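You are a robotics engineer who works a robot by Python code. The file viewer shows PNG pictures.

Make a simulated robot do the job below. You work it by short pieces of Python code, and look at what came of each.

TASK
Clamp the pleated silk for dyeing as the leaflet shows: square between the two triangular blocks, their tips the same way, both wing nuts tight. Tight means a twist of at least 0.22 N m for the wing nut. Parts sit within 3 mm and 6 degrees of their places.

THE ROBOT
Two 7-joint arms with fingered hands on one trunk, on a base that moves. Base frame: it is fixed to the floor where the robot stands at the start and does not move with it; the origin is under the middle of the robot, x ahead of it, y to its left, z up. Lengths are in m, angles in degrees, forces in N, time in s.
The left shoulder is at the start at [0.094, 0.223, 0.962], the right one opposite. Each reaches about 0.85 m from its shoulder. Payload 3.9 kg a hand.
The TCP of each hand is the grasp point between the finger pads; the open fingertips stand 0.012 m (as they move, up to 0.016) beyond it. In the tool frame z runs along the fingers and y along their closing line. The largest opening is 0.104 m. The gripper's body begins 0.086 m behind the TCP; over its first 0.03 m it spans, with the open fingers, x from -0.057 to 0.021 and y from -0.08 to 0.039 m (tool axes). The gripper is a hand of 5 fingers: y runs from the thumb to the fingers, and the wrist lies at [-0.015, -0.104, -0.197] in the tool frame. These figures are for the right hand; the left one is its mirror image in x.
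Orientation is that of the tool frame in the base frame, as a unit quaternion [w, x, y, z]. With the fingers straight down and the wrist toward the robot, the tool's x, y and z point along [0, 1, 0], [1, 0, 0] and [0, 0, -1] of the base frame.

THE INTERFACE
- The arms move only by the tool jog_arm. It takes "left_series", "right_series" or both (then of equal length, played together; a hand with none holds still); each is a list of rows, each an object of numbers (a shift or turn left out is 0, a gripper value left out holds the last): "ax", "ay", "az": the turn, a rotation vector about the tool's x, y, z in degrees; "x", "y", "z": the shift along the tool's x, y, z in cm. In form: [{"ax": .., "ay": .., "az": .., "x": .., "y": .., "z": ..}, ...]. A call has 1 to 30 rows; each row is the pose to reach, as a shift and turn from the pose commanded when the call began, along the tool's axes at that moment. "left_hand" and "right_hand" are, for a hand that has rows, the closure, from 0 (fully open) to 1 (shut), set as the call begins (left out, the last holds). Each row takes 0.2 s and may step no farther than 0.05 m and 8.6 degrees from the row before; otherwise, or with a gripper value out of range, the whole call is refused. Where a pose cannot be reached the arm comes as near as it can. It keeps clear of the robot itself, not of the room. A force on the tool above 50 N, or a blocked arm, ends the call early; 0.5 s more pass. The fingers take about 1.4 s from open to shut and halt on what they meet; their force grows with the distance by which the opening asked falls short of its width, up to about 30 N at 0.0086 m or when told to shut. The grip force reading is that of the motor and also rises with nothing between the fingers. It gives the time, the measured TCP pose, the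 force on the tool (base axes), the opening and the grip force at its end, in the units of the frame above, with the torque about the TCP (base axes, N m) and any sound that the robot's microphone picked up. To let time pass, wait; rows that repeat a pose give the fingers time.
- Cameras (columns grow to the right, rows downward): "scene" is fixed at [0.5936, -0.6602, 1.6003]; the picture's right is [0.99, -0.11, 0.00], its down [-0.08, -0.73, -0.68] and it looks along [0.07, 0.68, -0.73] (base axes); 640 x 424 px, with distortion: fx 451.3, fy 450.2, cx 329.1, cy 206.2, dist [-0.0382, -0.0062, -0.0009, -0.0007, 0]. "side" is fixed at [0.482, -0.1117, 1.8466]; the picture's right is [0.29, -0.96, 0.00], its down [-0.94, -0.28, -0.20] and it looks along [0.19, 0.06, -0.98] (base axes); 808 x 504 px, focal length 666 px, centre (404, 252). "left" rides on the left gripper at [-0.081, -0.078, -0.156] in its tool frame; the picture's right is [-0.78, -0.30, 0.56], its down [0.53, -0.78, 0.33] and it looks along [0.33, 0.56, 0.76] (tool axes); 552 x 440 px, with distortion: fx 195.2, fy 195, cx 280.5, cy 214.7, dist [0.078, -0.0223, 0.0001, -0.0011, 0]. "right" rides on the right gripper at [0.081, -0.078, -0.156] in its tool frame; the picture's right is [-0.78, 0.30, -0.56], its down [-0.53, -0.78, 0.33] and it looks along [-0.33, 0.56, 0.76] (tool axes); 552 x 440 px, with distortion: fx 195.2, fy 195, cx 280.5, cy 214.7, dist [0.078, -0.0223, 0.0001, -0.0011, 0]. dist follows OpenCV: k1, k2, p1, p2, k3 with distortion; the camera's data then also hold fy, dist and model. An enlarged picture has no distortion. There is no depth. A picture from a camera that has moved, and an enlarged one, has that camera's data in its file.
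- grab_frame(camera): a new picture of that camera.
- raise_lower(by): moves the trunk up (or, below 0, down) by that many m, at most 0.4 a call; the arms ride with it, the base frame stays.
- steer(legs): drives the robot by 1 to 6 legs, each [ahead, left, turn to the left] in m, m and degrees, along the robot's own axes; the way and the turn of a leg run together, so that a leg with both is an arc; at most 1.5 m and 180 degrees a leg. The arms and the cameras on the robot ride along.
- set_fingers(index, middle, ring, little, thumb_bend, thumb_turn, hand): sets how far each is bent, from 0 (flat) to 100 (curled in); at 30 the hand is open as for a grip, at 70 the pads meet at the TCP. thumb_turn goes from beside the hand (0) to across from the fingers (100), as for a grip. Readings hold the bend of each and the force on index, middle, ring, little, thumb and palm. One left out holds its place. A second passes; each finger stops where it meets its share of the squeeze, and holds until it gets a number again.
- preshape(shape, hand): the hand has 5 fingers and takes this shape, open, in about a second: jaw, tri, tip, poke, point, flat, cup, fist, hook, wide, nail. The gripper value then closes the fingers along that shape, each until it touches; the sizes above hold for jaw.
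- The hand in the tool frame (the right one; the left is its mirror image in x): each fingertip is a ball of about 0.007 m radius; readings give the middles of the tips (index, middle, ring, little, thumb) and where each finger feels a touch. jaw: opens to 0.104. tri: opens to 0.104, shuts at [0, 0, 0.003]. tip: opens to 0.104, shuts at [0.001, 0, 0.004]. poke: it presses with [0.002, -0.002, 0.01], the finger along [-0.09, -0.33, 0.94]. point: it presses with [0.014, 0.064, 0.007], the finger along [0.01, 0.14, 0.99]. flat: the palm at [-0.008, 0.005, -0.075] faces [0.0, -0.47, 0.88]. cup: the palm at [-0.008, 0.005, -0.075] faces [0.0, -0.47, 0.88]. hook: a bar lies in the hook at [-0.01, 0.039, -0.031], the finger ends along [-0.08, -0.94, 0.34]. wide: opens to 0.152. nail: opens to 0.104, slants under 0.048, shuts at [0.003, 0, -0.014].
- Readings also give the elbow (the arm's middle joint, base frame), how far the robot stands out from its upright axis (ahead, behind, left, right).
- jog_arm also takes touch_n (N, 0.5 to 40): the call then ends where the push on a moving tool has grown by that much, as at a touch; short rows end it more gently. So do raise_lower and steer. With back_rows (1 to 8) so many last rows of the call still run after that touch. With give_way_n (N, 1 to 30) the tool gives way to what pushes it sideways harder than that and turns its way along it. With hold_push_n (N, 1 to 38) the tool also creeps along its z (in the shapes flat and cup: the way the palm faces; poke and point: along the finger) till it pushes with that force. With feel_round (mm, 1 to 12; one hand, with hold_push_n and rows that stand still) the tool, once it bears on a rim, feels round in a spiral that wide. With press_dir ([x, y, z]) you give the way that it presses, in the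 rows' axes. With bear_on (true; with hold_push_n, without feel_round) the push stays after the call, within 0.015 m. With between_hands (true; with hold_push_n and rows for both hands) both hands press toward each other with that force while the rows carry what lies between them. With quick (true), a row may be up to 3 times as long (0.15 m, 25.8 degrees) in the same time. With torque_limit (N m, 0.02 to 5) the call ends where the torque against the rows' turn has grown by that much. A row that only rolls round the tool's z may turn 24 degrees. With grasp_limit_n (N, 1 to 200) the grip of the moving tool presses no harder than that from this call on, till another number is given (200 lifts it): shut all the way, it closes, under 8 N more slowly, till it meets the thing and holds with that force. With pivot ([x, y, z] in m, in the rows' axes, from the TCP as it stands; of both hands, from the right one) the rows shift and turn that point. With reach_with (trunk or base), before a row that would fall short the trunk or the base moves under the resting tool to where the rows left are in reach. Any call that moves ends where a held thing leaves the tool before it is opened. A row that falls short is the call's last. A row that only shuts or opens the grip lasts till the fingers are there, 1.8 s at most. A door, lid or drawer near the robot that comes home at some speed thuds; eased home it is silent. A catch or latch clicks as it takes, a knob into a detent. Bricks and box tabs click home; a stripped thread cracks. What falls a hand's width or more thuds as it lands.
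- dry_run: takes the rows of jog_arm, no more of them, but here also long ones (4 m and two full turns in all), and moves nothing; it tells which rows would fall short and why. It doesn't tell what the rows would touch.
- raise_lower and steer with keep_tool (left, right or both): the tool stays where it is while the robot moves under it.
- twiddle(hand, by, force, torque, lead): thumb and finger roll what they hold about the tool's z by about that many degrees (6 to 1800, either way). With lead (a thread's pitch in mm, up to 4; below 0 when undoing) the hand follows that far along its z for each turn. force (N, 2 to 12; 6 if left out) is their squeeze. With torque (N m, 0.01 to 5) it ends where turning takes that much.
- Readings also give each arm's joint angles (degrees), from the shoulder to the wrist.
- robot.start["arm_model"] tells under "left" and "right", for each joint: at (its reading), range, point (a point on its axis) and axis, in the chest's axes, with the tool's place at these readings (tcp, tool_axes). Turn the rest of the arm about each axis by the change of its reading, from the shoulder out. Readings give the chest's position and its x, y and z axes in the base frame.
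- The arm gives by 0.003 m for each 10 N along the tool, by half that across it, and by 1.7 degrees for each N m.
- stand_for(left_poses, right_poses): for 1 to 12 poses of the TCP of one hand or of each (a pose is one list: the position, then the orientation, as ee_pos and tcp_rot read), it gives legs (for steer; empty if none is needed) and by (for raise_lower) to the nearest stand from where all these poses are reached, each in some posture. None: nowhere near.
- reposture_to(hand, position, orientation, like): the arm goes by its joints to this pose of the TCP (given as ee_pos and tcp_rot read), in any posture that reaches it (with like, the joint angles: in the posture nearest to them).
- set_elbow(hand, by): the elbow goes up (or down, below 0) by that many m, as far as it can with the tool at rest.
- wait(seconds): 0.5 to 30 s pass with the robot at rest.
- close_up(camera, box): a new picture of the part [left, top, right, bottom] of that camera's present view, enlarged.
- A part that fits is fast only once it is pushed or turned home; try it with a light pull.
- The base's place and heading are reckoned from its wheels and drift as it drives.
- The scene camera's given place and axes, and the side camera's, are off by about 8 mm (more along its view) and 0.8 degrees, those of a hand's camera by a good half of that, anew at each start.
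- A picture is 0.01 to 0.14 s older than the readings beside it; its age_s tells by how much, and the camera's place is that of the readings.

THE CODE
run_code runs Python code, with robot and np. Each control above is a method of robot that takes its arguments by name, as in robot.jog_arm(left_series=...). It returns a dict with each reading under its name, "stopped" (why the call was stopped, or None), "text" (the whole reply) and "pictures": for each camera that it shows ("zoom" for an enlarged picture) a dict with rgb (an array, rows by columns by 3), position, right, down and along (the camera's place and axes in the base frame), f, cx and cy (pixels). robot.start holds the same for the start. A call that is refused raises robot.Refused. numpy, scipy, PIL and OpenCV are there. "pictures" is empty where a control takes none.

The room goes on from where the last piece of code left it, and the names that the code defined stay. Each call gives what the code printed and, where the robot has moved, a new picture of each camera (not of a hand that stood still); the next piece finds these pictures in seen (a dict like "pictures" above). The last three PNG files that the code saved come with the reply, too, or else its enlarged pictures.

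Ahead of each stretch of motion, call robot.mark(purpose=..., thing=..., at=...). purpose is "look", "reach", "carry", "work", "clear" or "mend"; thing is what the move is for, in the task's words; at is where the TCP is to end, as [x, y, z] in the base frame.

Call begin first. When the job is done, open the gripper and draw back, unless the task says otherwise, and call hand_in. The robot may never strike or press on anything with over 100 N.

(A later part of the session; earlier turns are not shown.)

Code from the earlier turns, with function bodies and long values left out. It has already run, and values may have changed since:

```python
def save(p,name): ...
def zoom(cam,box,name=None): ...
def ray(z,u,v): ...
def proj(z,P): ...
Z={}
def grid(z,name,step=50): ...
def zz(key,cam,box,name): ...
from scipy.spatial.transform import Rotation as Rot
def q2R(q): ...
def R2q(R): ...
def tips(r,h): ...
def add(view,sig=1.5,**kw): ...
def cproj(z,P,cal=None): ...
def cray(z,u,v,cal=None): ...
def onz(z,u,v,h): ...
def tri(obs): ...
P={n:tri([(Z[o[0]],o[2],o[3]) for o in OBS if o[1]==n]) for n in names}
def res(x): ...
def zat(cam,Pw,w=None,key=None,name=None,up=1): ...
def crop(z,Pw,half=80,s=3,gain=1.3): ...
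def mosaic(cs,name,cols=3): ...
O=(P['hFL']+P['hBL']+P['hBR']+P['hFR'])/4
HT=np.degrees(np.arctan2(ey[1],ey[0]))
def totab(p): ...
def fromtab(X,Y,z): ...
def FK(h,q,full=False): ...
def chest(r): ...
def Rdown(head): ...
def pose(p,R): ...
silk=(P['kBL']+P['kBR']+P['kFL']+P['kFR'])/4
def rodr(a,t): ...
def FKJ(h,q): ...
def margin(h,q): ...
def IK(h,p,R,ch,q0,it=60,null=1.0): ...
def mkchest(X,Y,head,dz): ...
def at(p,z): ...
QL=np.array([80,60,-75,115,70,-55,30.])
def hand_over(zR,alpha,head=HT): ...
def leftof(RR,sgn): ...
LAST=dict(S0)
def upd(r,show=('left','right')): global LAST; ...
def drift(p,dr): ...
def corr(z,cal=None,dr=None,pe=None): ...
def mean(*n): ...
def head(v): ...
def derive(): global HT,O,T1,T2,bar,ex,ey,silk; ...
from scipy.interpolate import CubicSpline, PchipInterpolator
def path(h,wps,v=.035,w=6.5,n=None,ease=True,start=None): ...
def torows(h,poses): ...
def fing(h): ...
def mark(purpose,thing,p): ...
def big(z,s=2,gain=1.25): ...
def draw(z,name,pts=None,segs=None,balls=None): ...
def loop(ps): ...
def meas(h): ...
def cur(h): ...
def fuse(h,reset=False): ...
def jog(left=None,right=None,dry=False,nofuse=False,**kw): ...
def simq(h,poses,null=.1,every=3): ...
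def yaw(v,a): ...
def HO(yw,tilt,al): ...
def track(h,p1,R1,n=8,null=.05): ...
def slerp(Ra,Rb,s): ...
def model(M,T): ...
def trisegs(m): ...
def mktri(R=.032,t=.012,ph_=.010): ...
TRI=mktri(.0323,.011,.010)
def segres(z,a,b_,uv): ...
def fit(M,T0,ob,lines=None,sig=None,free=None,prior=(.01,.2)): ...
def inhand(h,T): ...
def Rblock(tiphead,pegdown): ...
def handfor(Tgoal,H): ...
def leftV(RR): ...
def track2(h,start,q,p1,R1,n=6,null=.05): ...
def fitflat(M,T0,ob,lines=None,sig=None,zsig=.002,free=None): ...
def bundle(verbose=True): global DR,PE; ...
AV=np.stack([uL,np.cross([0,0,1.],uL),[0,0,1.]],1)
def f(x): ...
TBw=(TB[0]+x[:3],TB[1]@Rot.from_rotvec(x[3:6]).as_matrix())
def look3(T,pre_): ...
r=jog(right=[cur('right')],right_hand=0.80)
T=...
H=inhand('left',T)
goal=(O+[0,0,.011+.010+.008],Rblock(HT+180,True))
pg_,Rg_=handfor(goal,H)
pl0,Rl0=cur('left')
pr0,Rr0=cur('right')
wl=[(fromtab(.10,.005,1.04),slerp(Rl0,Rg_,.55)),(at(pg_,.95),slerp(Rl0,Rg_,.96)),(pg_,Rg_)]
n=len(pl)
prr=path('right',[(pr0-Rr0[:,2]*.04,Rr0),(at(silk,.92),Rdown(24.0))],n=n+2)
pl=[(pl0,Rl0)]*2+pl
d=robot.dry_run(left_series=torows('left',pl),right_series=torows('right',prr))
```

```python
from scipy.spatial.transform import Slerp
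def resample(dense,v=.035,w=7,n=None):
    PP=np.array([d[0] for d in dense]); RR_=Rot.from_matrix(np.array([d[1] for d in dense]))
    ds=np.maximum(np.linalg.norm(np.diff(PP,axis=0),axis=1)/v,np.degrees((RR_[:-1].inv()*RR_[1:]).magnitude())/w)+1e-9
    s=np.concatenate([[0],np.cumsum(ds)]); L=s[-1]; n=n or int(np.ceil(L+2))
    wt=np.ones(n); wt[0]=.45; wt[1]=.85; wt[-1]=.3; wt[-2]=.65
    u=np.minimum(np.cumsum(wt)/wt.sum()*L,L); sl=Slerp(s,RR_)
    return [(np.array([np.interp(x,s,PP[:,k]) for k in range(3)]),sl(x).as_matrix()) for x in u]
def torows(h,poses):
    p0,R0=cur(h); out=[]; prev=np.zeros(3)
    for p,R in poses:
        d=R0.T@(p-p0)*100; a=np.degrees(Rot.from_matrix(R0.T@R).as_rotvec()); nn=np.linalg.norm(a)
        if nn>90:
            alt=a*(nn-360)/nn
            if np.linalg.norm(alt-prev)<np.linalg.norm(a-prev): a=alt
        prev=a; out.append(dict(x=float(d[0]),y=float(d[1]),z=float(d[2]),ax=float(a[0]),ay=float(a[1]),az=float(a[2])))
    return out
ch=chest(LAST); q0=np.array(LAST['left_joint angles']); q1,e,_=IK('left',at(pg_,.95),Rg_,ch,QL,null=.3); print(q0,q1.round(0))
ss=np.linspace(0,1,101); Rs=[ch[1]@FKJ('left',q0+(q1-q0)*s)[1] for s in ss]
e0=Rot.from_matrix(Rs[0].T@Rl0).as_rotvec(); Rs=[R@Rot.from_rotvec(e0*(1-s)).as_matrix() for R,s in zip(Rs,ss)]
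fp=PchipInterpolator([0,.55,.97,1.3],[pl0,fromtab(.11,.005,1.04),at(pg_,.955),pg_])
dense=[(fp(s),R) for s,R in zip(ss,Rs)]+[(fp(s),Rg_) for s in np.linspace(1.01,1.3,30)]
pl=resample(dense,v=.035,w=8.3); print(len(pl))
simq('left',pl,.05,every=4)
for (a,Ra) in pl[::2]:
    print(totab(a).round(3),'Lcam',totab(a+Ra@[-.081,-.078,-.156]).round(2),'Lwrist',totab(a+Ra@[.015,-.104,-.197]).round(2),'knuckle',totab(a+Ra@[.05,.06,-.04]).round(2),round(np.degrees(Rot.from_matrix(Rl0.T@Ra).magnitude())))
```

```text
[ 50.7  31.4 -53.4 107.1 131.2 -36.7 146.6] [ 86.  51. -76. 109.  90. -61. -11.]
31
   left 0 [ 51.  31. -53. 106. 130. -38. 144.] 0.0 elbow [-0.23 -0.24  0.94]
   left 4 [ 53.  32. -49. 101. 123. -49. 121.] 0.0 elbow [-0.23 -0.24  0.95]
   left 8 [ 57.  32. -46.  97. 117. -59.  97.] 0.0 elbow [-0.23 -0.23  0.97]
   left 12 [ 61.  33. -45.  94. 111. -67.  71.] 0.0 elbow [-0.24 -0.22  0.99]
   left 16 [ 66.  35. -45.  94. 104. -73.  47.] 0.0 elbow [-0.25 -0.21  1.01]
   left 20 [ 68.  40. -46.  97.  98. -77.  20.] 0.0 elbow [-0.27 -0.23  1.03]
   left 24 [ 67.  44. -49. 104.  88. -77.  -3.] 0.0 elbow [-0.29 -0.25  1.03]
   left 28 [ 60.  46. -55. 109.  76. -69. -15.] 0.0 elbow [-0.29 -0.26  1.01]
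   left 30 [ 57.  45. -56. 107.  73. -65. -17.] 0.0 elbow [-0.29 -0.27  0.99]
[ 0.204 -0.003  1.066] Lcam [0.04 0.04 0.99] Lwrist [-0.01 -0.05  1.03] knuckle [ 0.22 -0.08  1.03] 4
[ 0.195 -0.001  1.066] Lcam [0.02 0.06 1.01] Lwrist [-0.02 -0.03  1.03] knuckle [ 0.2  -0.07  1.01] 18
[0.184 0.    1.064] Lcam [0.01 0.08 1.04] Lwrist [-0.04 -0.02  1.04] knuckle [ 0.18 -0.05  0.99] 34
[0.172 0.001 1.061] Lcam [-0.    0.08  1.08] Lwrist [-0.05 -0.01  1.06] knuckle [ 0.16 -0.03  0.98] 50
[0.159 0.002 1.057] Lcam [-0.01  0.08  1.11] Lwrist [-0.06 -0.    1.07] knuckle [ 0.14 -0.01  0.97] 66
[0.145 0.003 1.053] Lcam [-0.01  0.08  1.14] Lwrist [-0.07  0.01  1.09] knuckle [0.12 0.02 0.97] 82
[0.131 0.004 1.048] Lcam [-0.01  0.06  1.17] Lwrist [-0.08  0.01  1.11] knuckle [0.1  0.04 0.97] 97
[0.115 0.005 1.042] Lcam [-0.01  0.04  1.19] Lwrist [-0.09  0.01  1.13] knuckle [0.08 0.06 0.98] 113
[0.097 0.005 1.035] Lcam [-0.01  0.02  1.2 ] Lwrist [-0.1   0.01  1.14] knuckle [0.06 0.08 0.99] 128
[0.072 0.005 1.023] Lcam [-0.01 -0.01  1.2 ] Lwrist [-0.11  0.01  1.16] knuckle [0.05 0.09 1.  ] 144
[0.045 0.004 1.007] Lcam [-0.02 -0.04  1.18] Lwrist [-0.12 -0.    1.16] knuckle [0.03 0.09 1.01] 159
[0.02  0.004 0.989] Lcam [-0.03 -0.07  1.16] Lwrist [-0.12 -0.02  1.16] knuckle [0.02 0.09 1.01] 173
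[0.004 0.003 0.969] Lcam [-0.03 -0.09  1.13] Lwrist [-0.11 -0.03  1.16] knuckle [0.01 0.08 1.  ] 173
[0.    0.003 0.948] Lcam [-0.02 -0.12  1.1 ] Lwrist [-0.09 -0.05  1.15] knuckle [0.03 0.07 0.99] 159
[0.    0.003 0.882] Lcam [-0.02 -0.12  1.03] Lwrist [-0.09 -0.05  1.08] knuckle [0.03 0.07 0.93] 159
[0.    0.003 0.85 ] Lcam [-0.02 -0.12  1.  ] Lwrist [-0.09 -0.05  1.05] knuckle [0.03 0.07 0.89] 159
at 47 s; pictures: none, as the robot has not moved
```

```python
fp=PchipInterpolator([0,.55,1.0],[pl0,fromtab(.11,.005,1.04),at(pg_,.925)])
dense=[(fp(s),R) for s,R in zip(ss,Rs)]
pl=resample(dense,v=.035,w=8.3); n=len(pl); print(n)
for (a,Ra) in pl[-9:]:
    print(totab(a).round(3),'lowest',min((a+Ra@np.array(c))[2] for c in[(0,0,.022),(.03,-.018,.012),(-.03,-.018,.012),(0,.035,.015),(.05,.06,-.03),(0,.065,-.03)]).round(3))
prr=[(pr0-Rr0[:,2]*.008,Rr0)]+path('right',[(pr0-Rr0[:,2]*.045,Rr0),(at(silk,.92),Rdown(24.0))],n=n+1,start=(pr0-Rr0[:,2]*.008,Rr0))
pl=[(pl0,Rl0)]*2+pl
d=robot.dry_run(left_series=torows('left',pl),right_series=torows('right',prr)); print(d['text'])
```

```text
28
[0.072 0.005 1.012] lowest 0.984
[0.063 0.005 1.002] lowest 0.975
[0.053 0.005 0.991] lowest 0.965
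[0.043 0.005 0.979] lowest 0.956
[0.032 0.004 0.966] lowest 0.945
[0.022 0.004 0.952] lowest 0.931
[0.011 0.003 0.939] lowest 0.917
[0.003 0.003 0.929] lowest 0.907
[0.    0.003 0.925] lowest 0.903
every row is in reach
left fingertips at the last pose, as now bent (base frame): [[0.585, 0.197, 0.92], [0.592, 0.21, 0.918], [0.575, 0.24, 0.984], [0.581, 0.249, 0.992], [0.547, 0.238, 0.923]]
right fingertips at the last pose, as now bent (base frame): [[0.777, -0.226, 0.916], [0.76, -0.242, 0.968], [0.764, -0.259, 0.976], [0.769, -0.27, 0.983], [0.744, -0.241, 0.917]]
at 47 s; pictures: scene, side
```

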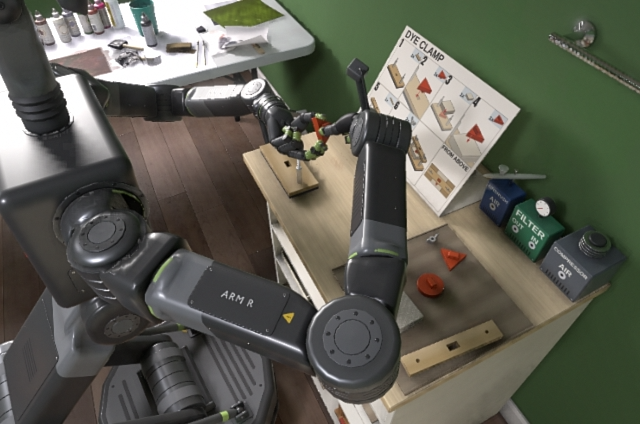

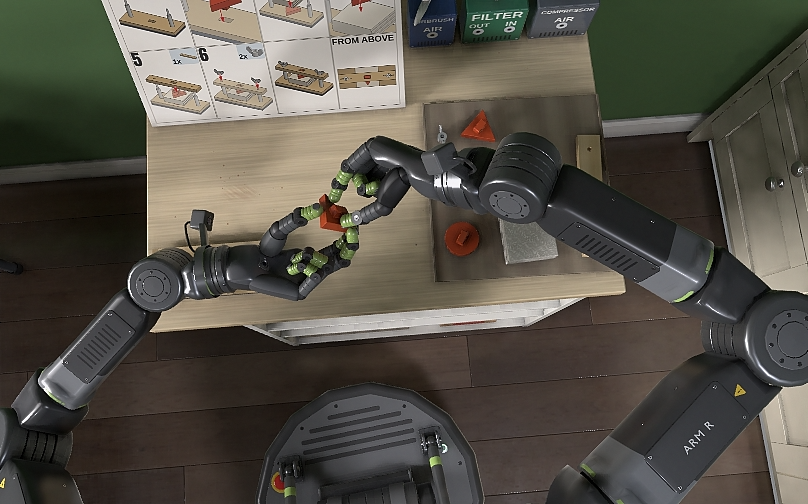

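```python
mark('carry','lower triangular block',O+[0,0,.013])
r=jog(left=pl,right=prr); fing('left'); print(r.get('left_touch'))
pL,RL_=meas('left'); T=(pL+RL_@H[0],RL_@H[1]); look3(T,'k_')
Z['k_leftb']=big(zat('left',O,w=190)); draw(Z['k_leftb'],'b.png',pts=[P[k] for k in('bBR','bFR','bFL','bBL','hFL','hBL','hBR','hFR','tipR','tipL')])
print({k:cproj(Z['k_leftb'],P[k]).round(0).tolist() for k in('bBR','bFR','bFL','bBL','hFL','hBL','hBR','hFR','tipR','tipL')})
m=model(TRI,T)
for c in('left','side','scene'): print(c,{k:cproj(Z['k_'+c],m[k]).round(0).tolist() for k in m})
```

```text
t 53.4 stopped: None
  left p [0.5673, 0.2213, 0.9267] head -38.7 z [ 0.041  0.057 -0.998] F [0.5, 0.9, 0.2] T [0.01, -0.02, 0.0] gap 0.0401 grip 6.1 q [64.8, 45.6, -52.1, 110.4, 79.4, -74.4, -12.8]
  right p [0.7606, -0.2338, 0.9189] head 24.1 z [ 0.001  0.002 -1.   ] F [-0.3, 0.0, -0.5] T [0.01, 0.0, -0.01] gap 0.0209 grip 0.1 q [92.1, 86.8, -90.1, 126.7, 60.3, -62.7, 51.4]
    left meas-cmd mm [-2.1  1.8  1.7] deg [ 0.04 -0.21 -0.07]
    right meas-cmd mm [ 0.1 -0.8 -1.1] deg [-0.1   0.06 -0.08]
   ["left joints allow a turn about the tool's z of: [170.0, -160.0]", "right joints allow a turn about the tool's z of: [120.0, -210.0]"]
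left tips [[-0.0075, 0.0286, 0.0054], [0.0068, 0.0249, 0.008], [0.025, -0.0076, -0.0573], [0.0357, -0.0076, -0.0639], [0.001, -0.0257, 0.003]] bend [54.0, 53.0, 96.0, 98.0, 57.0, 100.0] forces [4.8, 3.0, 0.0, 0.1, 4.1, 0.1]
[[-0.0032, 0.0255, 0.0048], [0.003, 0.0226, 0.0081], None, None, [0.0015, -0.021, 0.0029]]
{'bBR': [431.0, 69.0], 'bFR': [733.0, 12.0], 'bFL': [758.0, 1028.0], 'bBL': [384.0, 903.0], 'hFL': [589.0, 507.0], 'hBL': [534.0, 502.0], 'hBR': [537.0, 397.0], 'hFR': [591.0, 398.0], 'tipR': [413.0, 26.0], 'tipL': [360.0, 883.0]}
left {'ft': [921.0, 451.0], 'gt': [995.0, 472.0], 'fp': [358.0, 805.0], 'gp': [448.0, 808.0], 'fm': [431.0, 112.0], 'gm': [511.0, 142.0], 'pba': [686.0, 608.0], 'pta': [746.0, 605.0], 'pbb': [705.0, 328.0], 'ptb': [761.0, 360.0], 'pbc': [587.0, 331.0], 'ptc': [664.0, 362.0], 'pbd': [564.0, 600.0], 'ptd': [646.0, 599.0]}
side {'ft': [407.0, 388.0], 'gt': [421.0, 396.0], 'fp': [283.0, 195.0], 'gp': [299.0, 204.0], 'fm': [522.0, 175.0], 'gm': [535.0, 185.0], 'pba': [372.0, 290.0], 'pta': [390.0, 293.0], 'pbb': [466.0, 282.0], 'ptb': [473.0, 287.0], 'pbc': [464.0, 233.0], 'ptc': [473.0, 246.0], 'pbd': [371.0, 240.0], 'ptd': [389.0, 252.0]}
scene {'ft': [247.0, 234.0], 'gt': [249.0, 256.0], 'fp': [330.0, 165.0], 'gp': [331.0, 186.0], 'fm': [385.0, 240.0], 'gm': [386.0, 261.0], 'pba': [298.0, 223.0], 'pta': [303.0, 243.0], 'pbb': [319.0, 253.0], 'ptb': [322.0, 270.0], 'pbc': [346.0, 245.0], 'ptc': [344.0, 264.0], 'pbd': [325.0, 215.0], 'ptd': [325.0, 236.0]}
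at 53 s; pictures: scene, right, left, side, a.png, c.png, b.png
```

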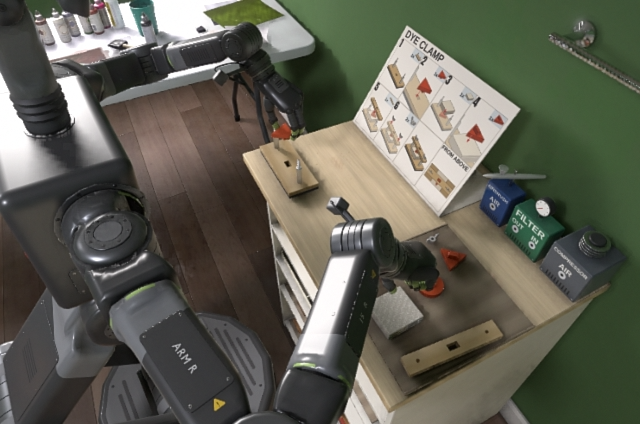

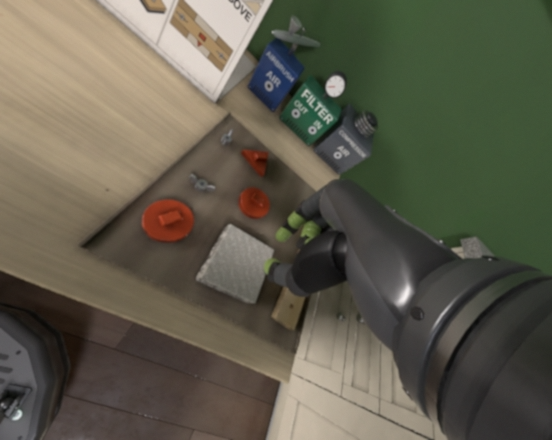

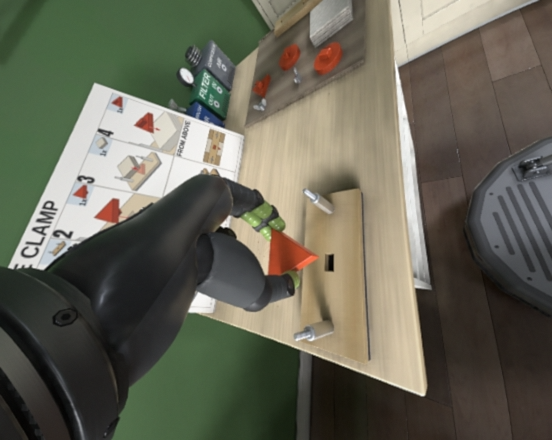

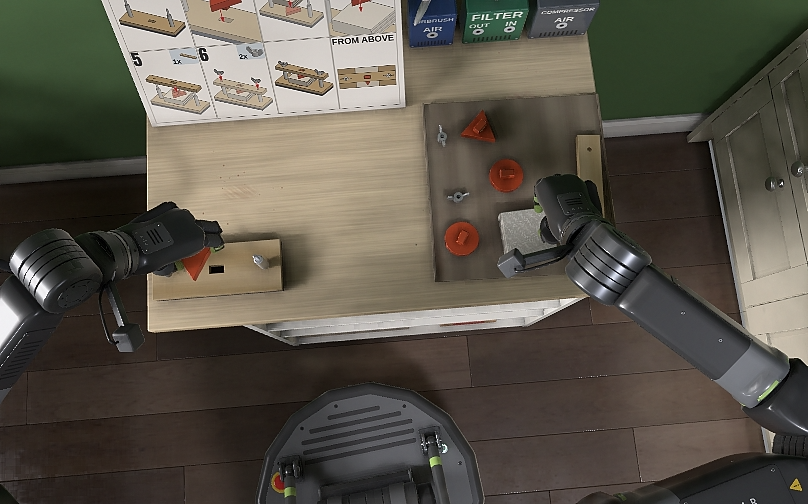

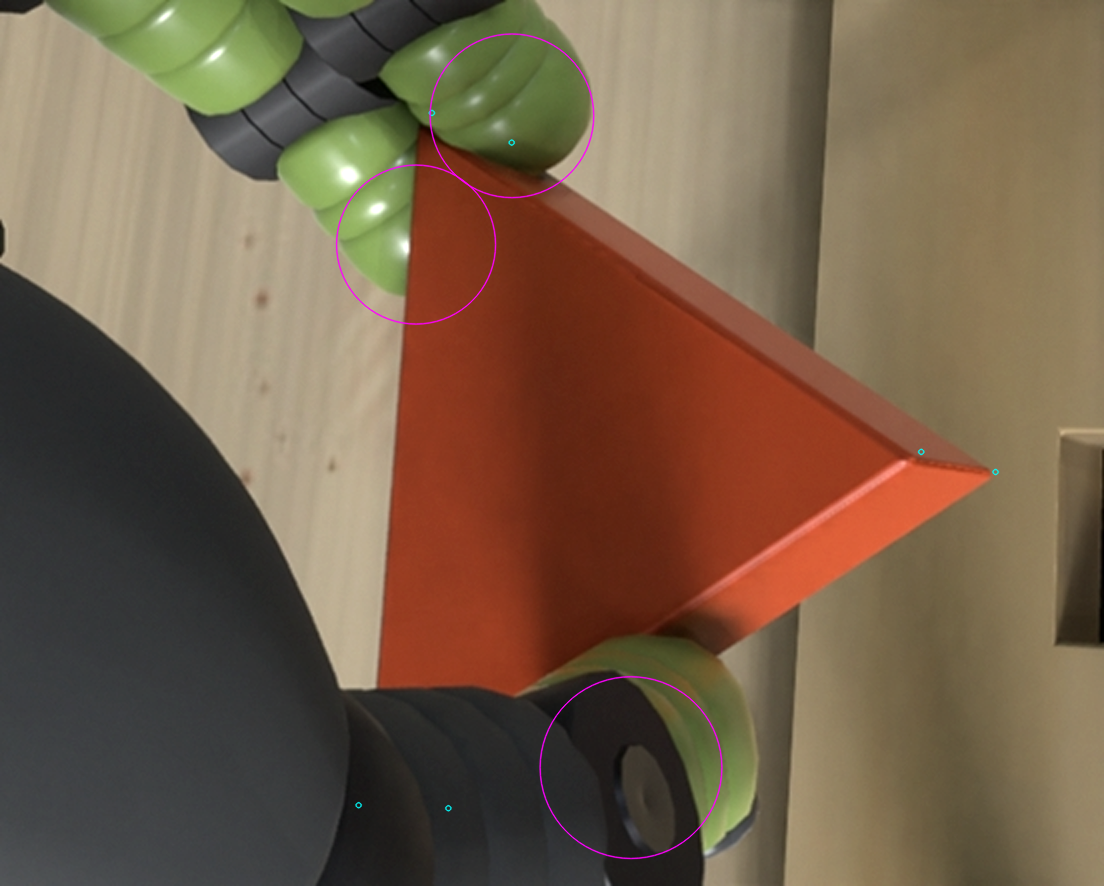

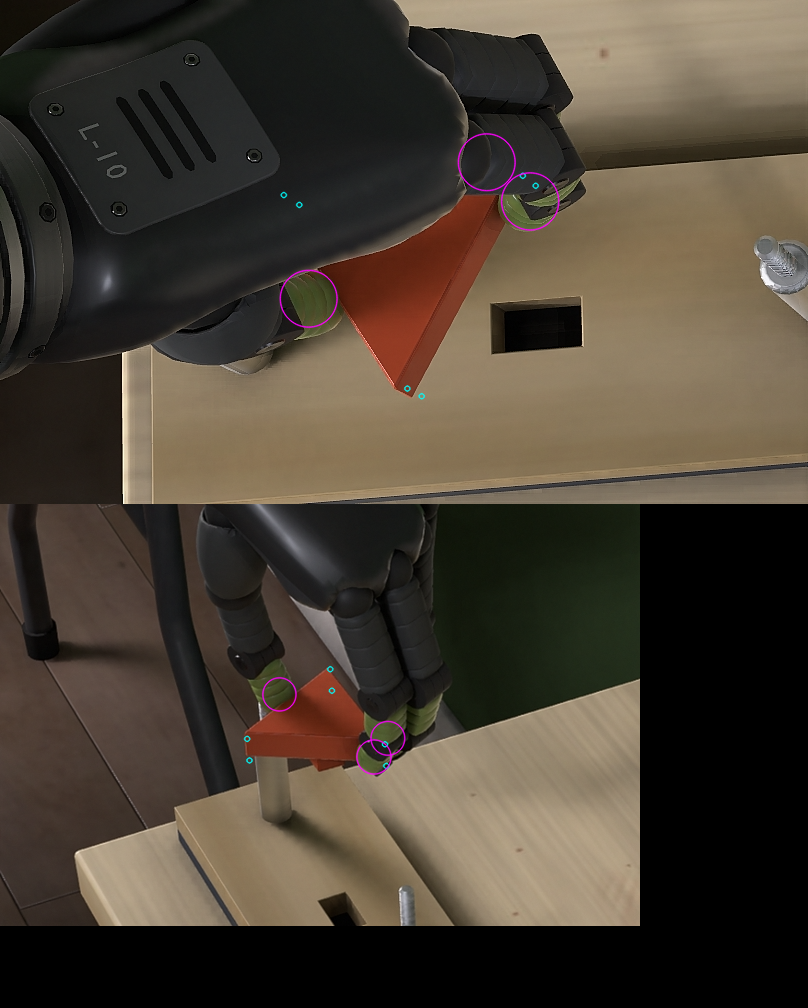

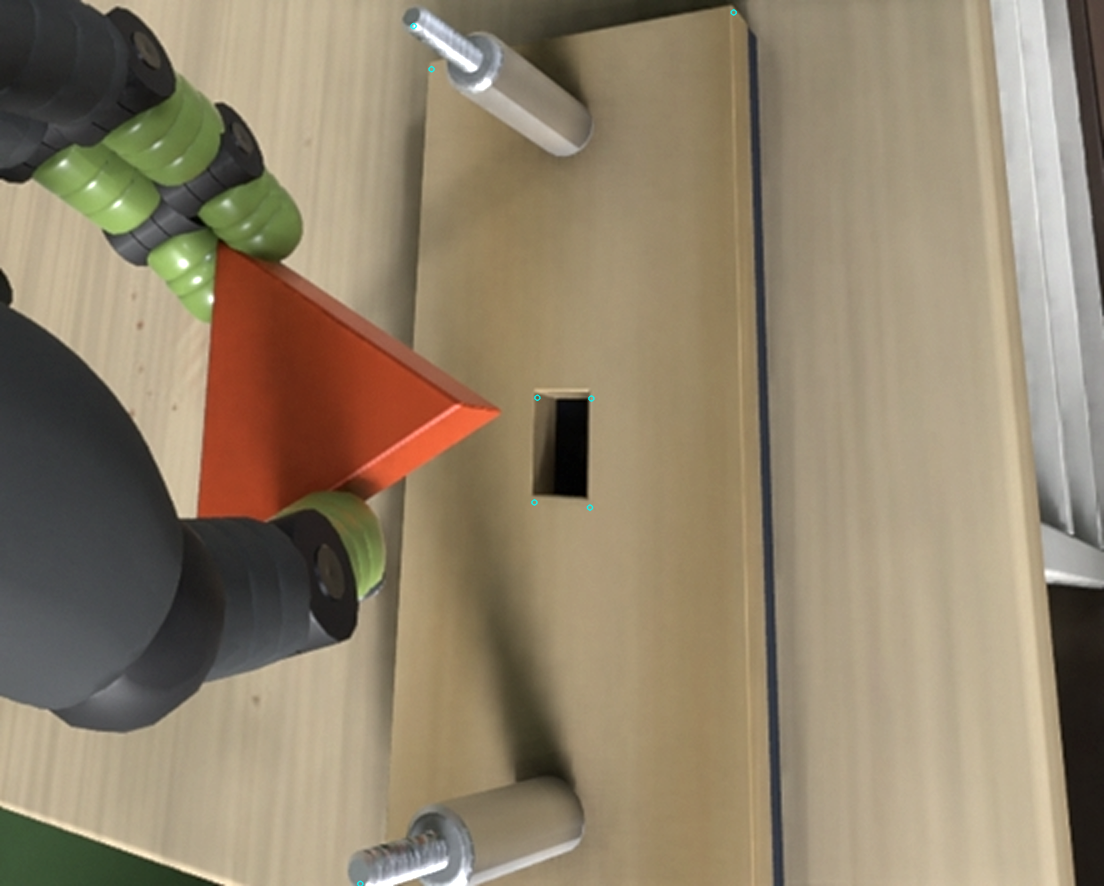

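```python
Z['k_leftb']['grp']=Z['k_left']['grp']='L10'
add('k_leftb',2,bBR=(429,62),bFR=(729,6),hBL=(533,495),hFL=(589,499),hBR=(535,389),hFR=(591,389),tipR=(411,15),tipL=(359,868))
add('k_side',1.2,hBL=(491,303),hBR=(582,296),hFR=(583,346),hFL=(492,353),tipR=(766,245))
bundle(); derive()
print('hole',np.linalg.norm(P['hBL']-P['hBR']),np.linalg.norm(P['hFL']-P['hFR']),np.linalg.norm(P['hBL']-P['hFL']),np.linalg.norm(P['hBR']-P['hFR']))
T=fit(TRI,T,{'k_left':dict(ft=(908,460),gt=(994,474),fm=(420,126)),'k_side':dict(ft=(396,389),gt=(412,397)),'k_scene':dict(ft=(245,231),gt=(246,251),fp=(327,167))},
 lines={'k_left':[('fm','fp',(378,685)),('ft','fp',(535,680)),('gt','gm',(560,182)),('gt','gp',(725,650))],'k_side':[('gt','gm',(498,232)),('ft','fp',(345,311))],'k_scene':[('gt','gm',(355,255))]},sig={'k_left':3,'k_side':1.5,'k_scene':1.5},free={'k_side':.0004,'k_scene':.0004})
print(totab(T[0]),head(T[1][:,0])+180-HT,T[1][:,2])
```

```text
scene [-1.8  1.9 -4.7] [ 0.05 -0.44 -0.91]
side [-2.3  4.1  4.5] [ 0.09  0.25 -0.08]
left [1.6 1.1 4.1] [ 0.25 -0.02  0.78]
right [ 1.7 -0.4 -9.1] [-0.28 -0.31  0.01]
drift [-3.4776  0.9557] 0.0057043802883154715
  L0 [0.32 0.21 0.14] [-0.03  0.07  0.1 ]
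  L10 [ 0.    0.99 -0.29] [-0.05  0.02  0.03]
  L3 [-0.21 -0.1  -0.02] [ 0.02 -0.05 -0.02]
  L7 [ 0.83 -0.32  0.08] [ 0.05  0.02 -0.06]
  R0 [-0.06 -0.11 -0.05] [ 0.04 -0.01 -0.02]
  R2 [0.04 0.1  0.03] [-0.04  0.01  0.03]
  R3 [ 0.5  -0.24 -0.41] [ 0.04  0.02 -0.07]
  R4 [-0.17 -0.39  0.3 ] [ 0.01 -0.    0.09]
  R7 [ 0.03  0.35 -0.57] [-0.04 -0.03 -0.04]
('d_base', 'tipL', 55, 224, 1.5) [1.6 0. ]
('r_f', 'Rr', 356, 109, 3) [-1.6  1.3]
('r2_bar', 'rFL', 262, 296, 1.5) [-2.1  1. ]
('r3_silk', 'kBL', 252, 253, 1.5) [1.8 0.6]
('l7', 'tipR', 39, 694, 2.5) [1.8 0.2]
('f_side', 'Fgt', 375, 113, 2) [ 0.1 -3.2]
('r7', 'R7t', 618, 636, 9) [-2.  -1.2]
rms 0.539588509629851
O [0.5669 0.2182 0.8197] HT 21.544109533617853 tips [0.5394 0.2877 0.8925] [0.5945 0.1486 0.8925] 0.14962506094198416 21.58032286462698
T1 [ 0.9126 -0.1118  0.8178] 66.55314498751477 T2 [ 0.9367 -0.2072  0.8178] 58.83000096753969 silk [ 0.7606 -0.233   0.8288] bar [ 0.8557 -0.313   0.8197] 16.65889493763505 N [ 0.8809 -0.057   0.8164] [ 0.79   -0.1098  0.8164]
hole 0.023480836227475613 0.023613747854053707 0.013209450168679217 0.013192767885968707
fit d mm [-0.66  1.95 -0.05] deg [ 1.1   1.48 -0.34] sd [0.25 0.12 0.38] [0.53 0.43 0.22] offs [ 0.2 -0.2 -0.   0.1  0.1  0.1] rms 1.38 max 6.1
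[-0.0048 -0.0012  0.9249] 0.35837913508793307 [-0.0197 -0.0299 -0.9994]
at 53 s; pictures: none, as the robot has not moved
```

```python
m=model(TRI,T)
draw(Z['k_left'],'a.png',segs=trisegs(m))
mosaic([draw(crop(Z['k_side'],T[0],160,3,1),None,segs=trisegs(m)),draw(crop(Z['k_scene'],T[0],120,4,1),None,segs=trisegs(m))],'b.png',cols=2)
```

```text
at 53 s; pictures: a.png, b.png
```

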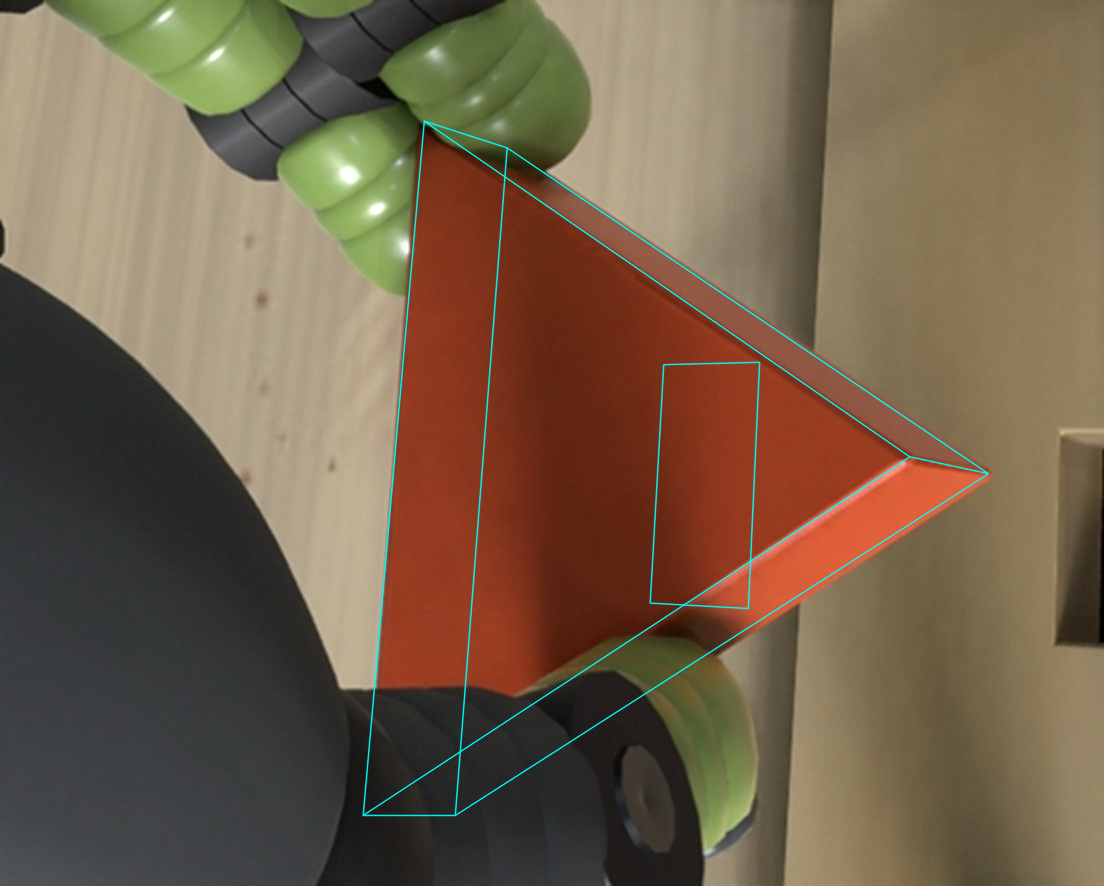

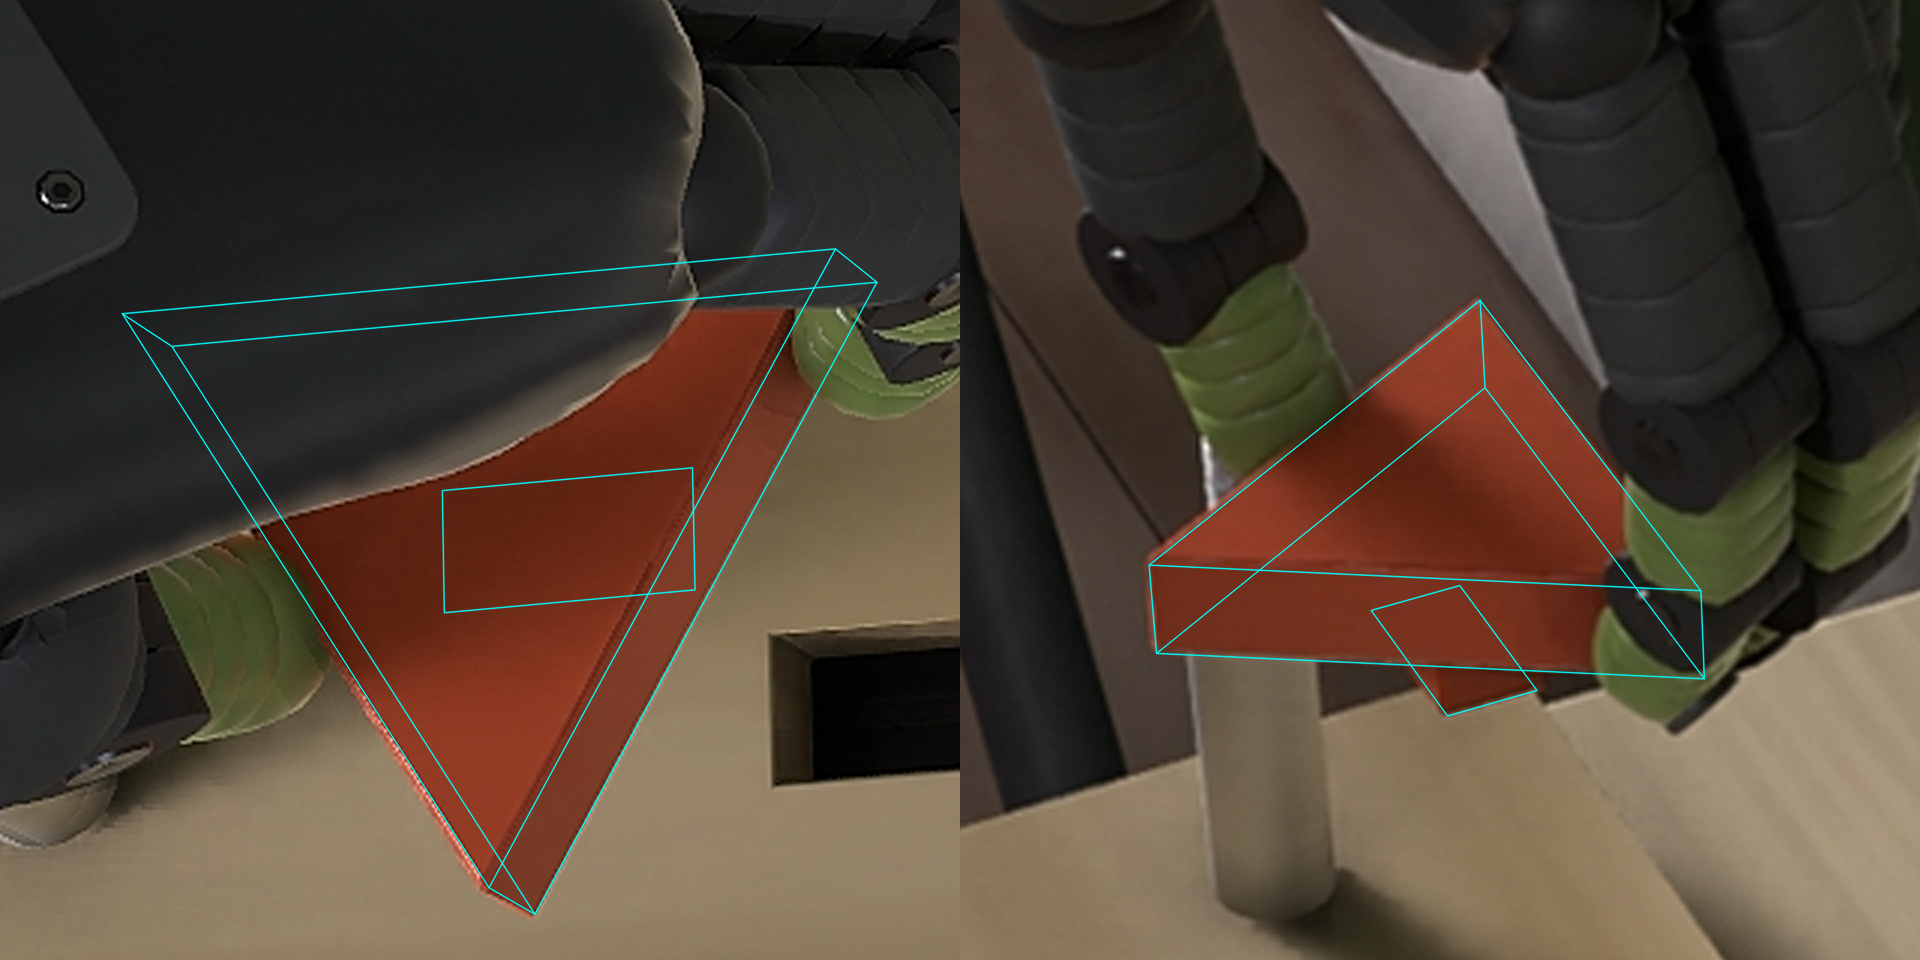

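```python
def carry(h,T,goal):
    """hand pose that takes the held thing from T to goal"""
    p,R=cur(h); D=goal[1]@T[1].T; return goal[0]+D@(p-T[0]),D@R
goal=(O+[0,0,.0115+.010+.004],Rblock(HT+180,True))
pg_,Rg_=carry('left',T,goal); p0,R0=cur('left')
r=jog(left=path('left',[(at(pg_,.895),slerp(R0,Rg_,.9)),(pg_,Rg_)],v=.02)); fing('left')
T=goal; look3(T,'m_'); m=model(TRI,T)
hs=loop([P[k] for k in('hFL','hBL','hBR','hFR')])
draw(Z['m_left'],'a.png',segs=trisegs(m)+hs)
cs=crop(Z['m_scene'],T[0]-[0,0,.01],120,4,1.2); cd=crop(Z['m_side'],T[0],160,3,1.2)
mosaic([draw(cd,None,segs=trisegs(m)+hs),draw(cs,None,segs=trisegs(m)+hs)],'b.png',cols=2)
Z['m_leftb']=big(zat('left',O,w=230)); draw(Z['m_leftb'],'c.png',pts=[P[k] for k in('bBR','bFR','bFL','bBL','hFL','hBL','hBR','hFR','tipR','tipL')])
```

```text
t 55.2 stopped: None
  left p [0.5694, 0.2162, 0.8451] head -39.2 z [ 0.063  0.087 -0.994] F [0.6, 0.6, -0.6] T [-0.01, -0.01, -0.02] gap 0.04 grip 6.1 q [56.9, 45.7, -57.3, 109.7, 70.5, -64.7, -15.6]
    left meas-cmd mm [-2.3  0.3 -0.6] deg [-0.01 -0.1   0.13]
   ["left joints allow a turn about the tool's z of: [170.0, -90.0]"]
left tips [[-0.0075, 0.0286, 0.0054], [0.0068, 0.0249, 0.008], [0.025, -0.0076, -0.0573], [0.0357, -0.0076, -0.0639], [0.001, -0.0257, 0.003]] bend [54.0, 53.0, 96.0, 98.0, 57.0, 100.0] forces [4.7, 2.9, 0.0, 0.1, 4.2, 0.0]
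at 55 s; pictures: scene, left, side, a.png, b.png, c.png
```

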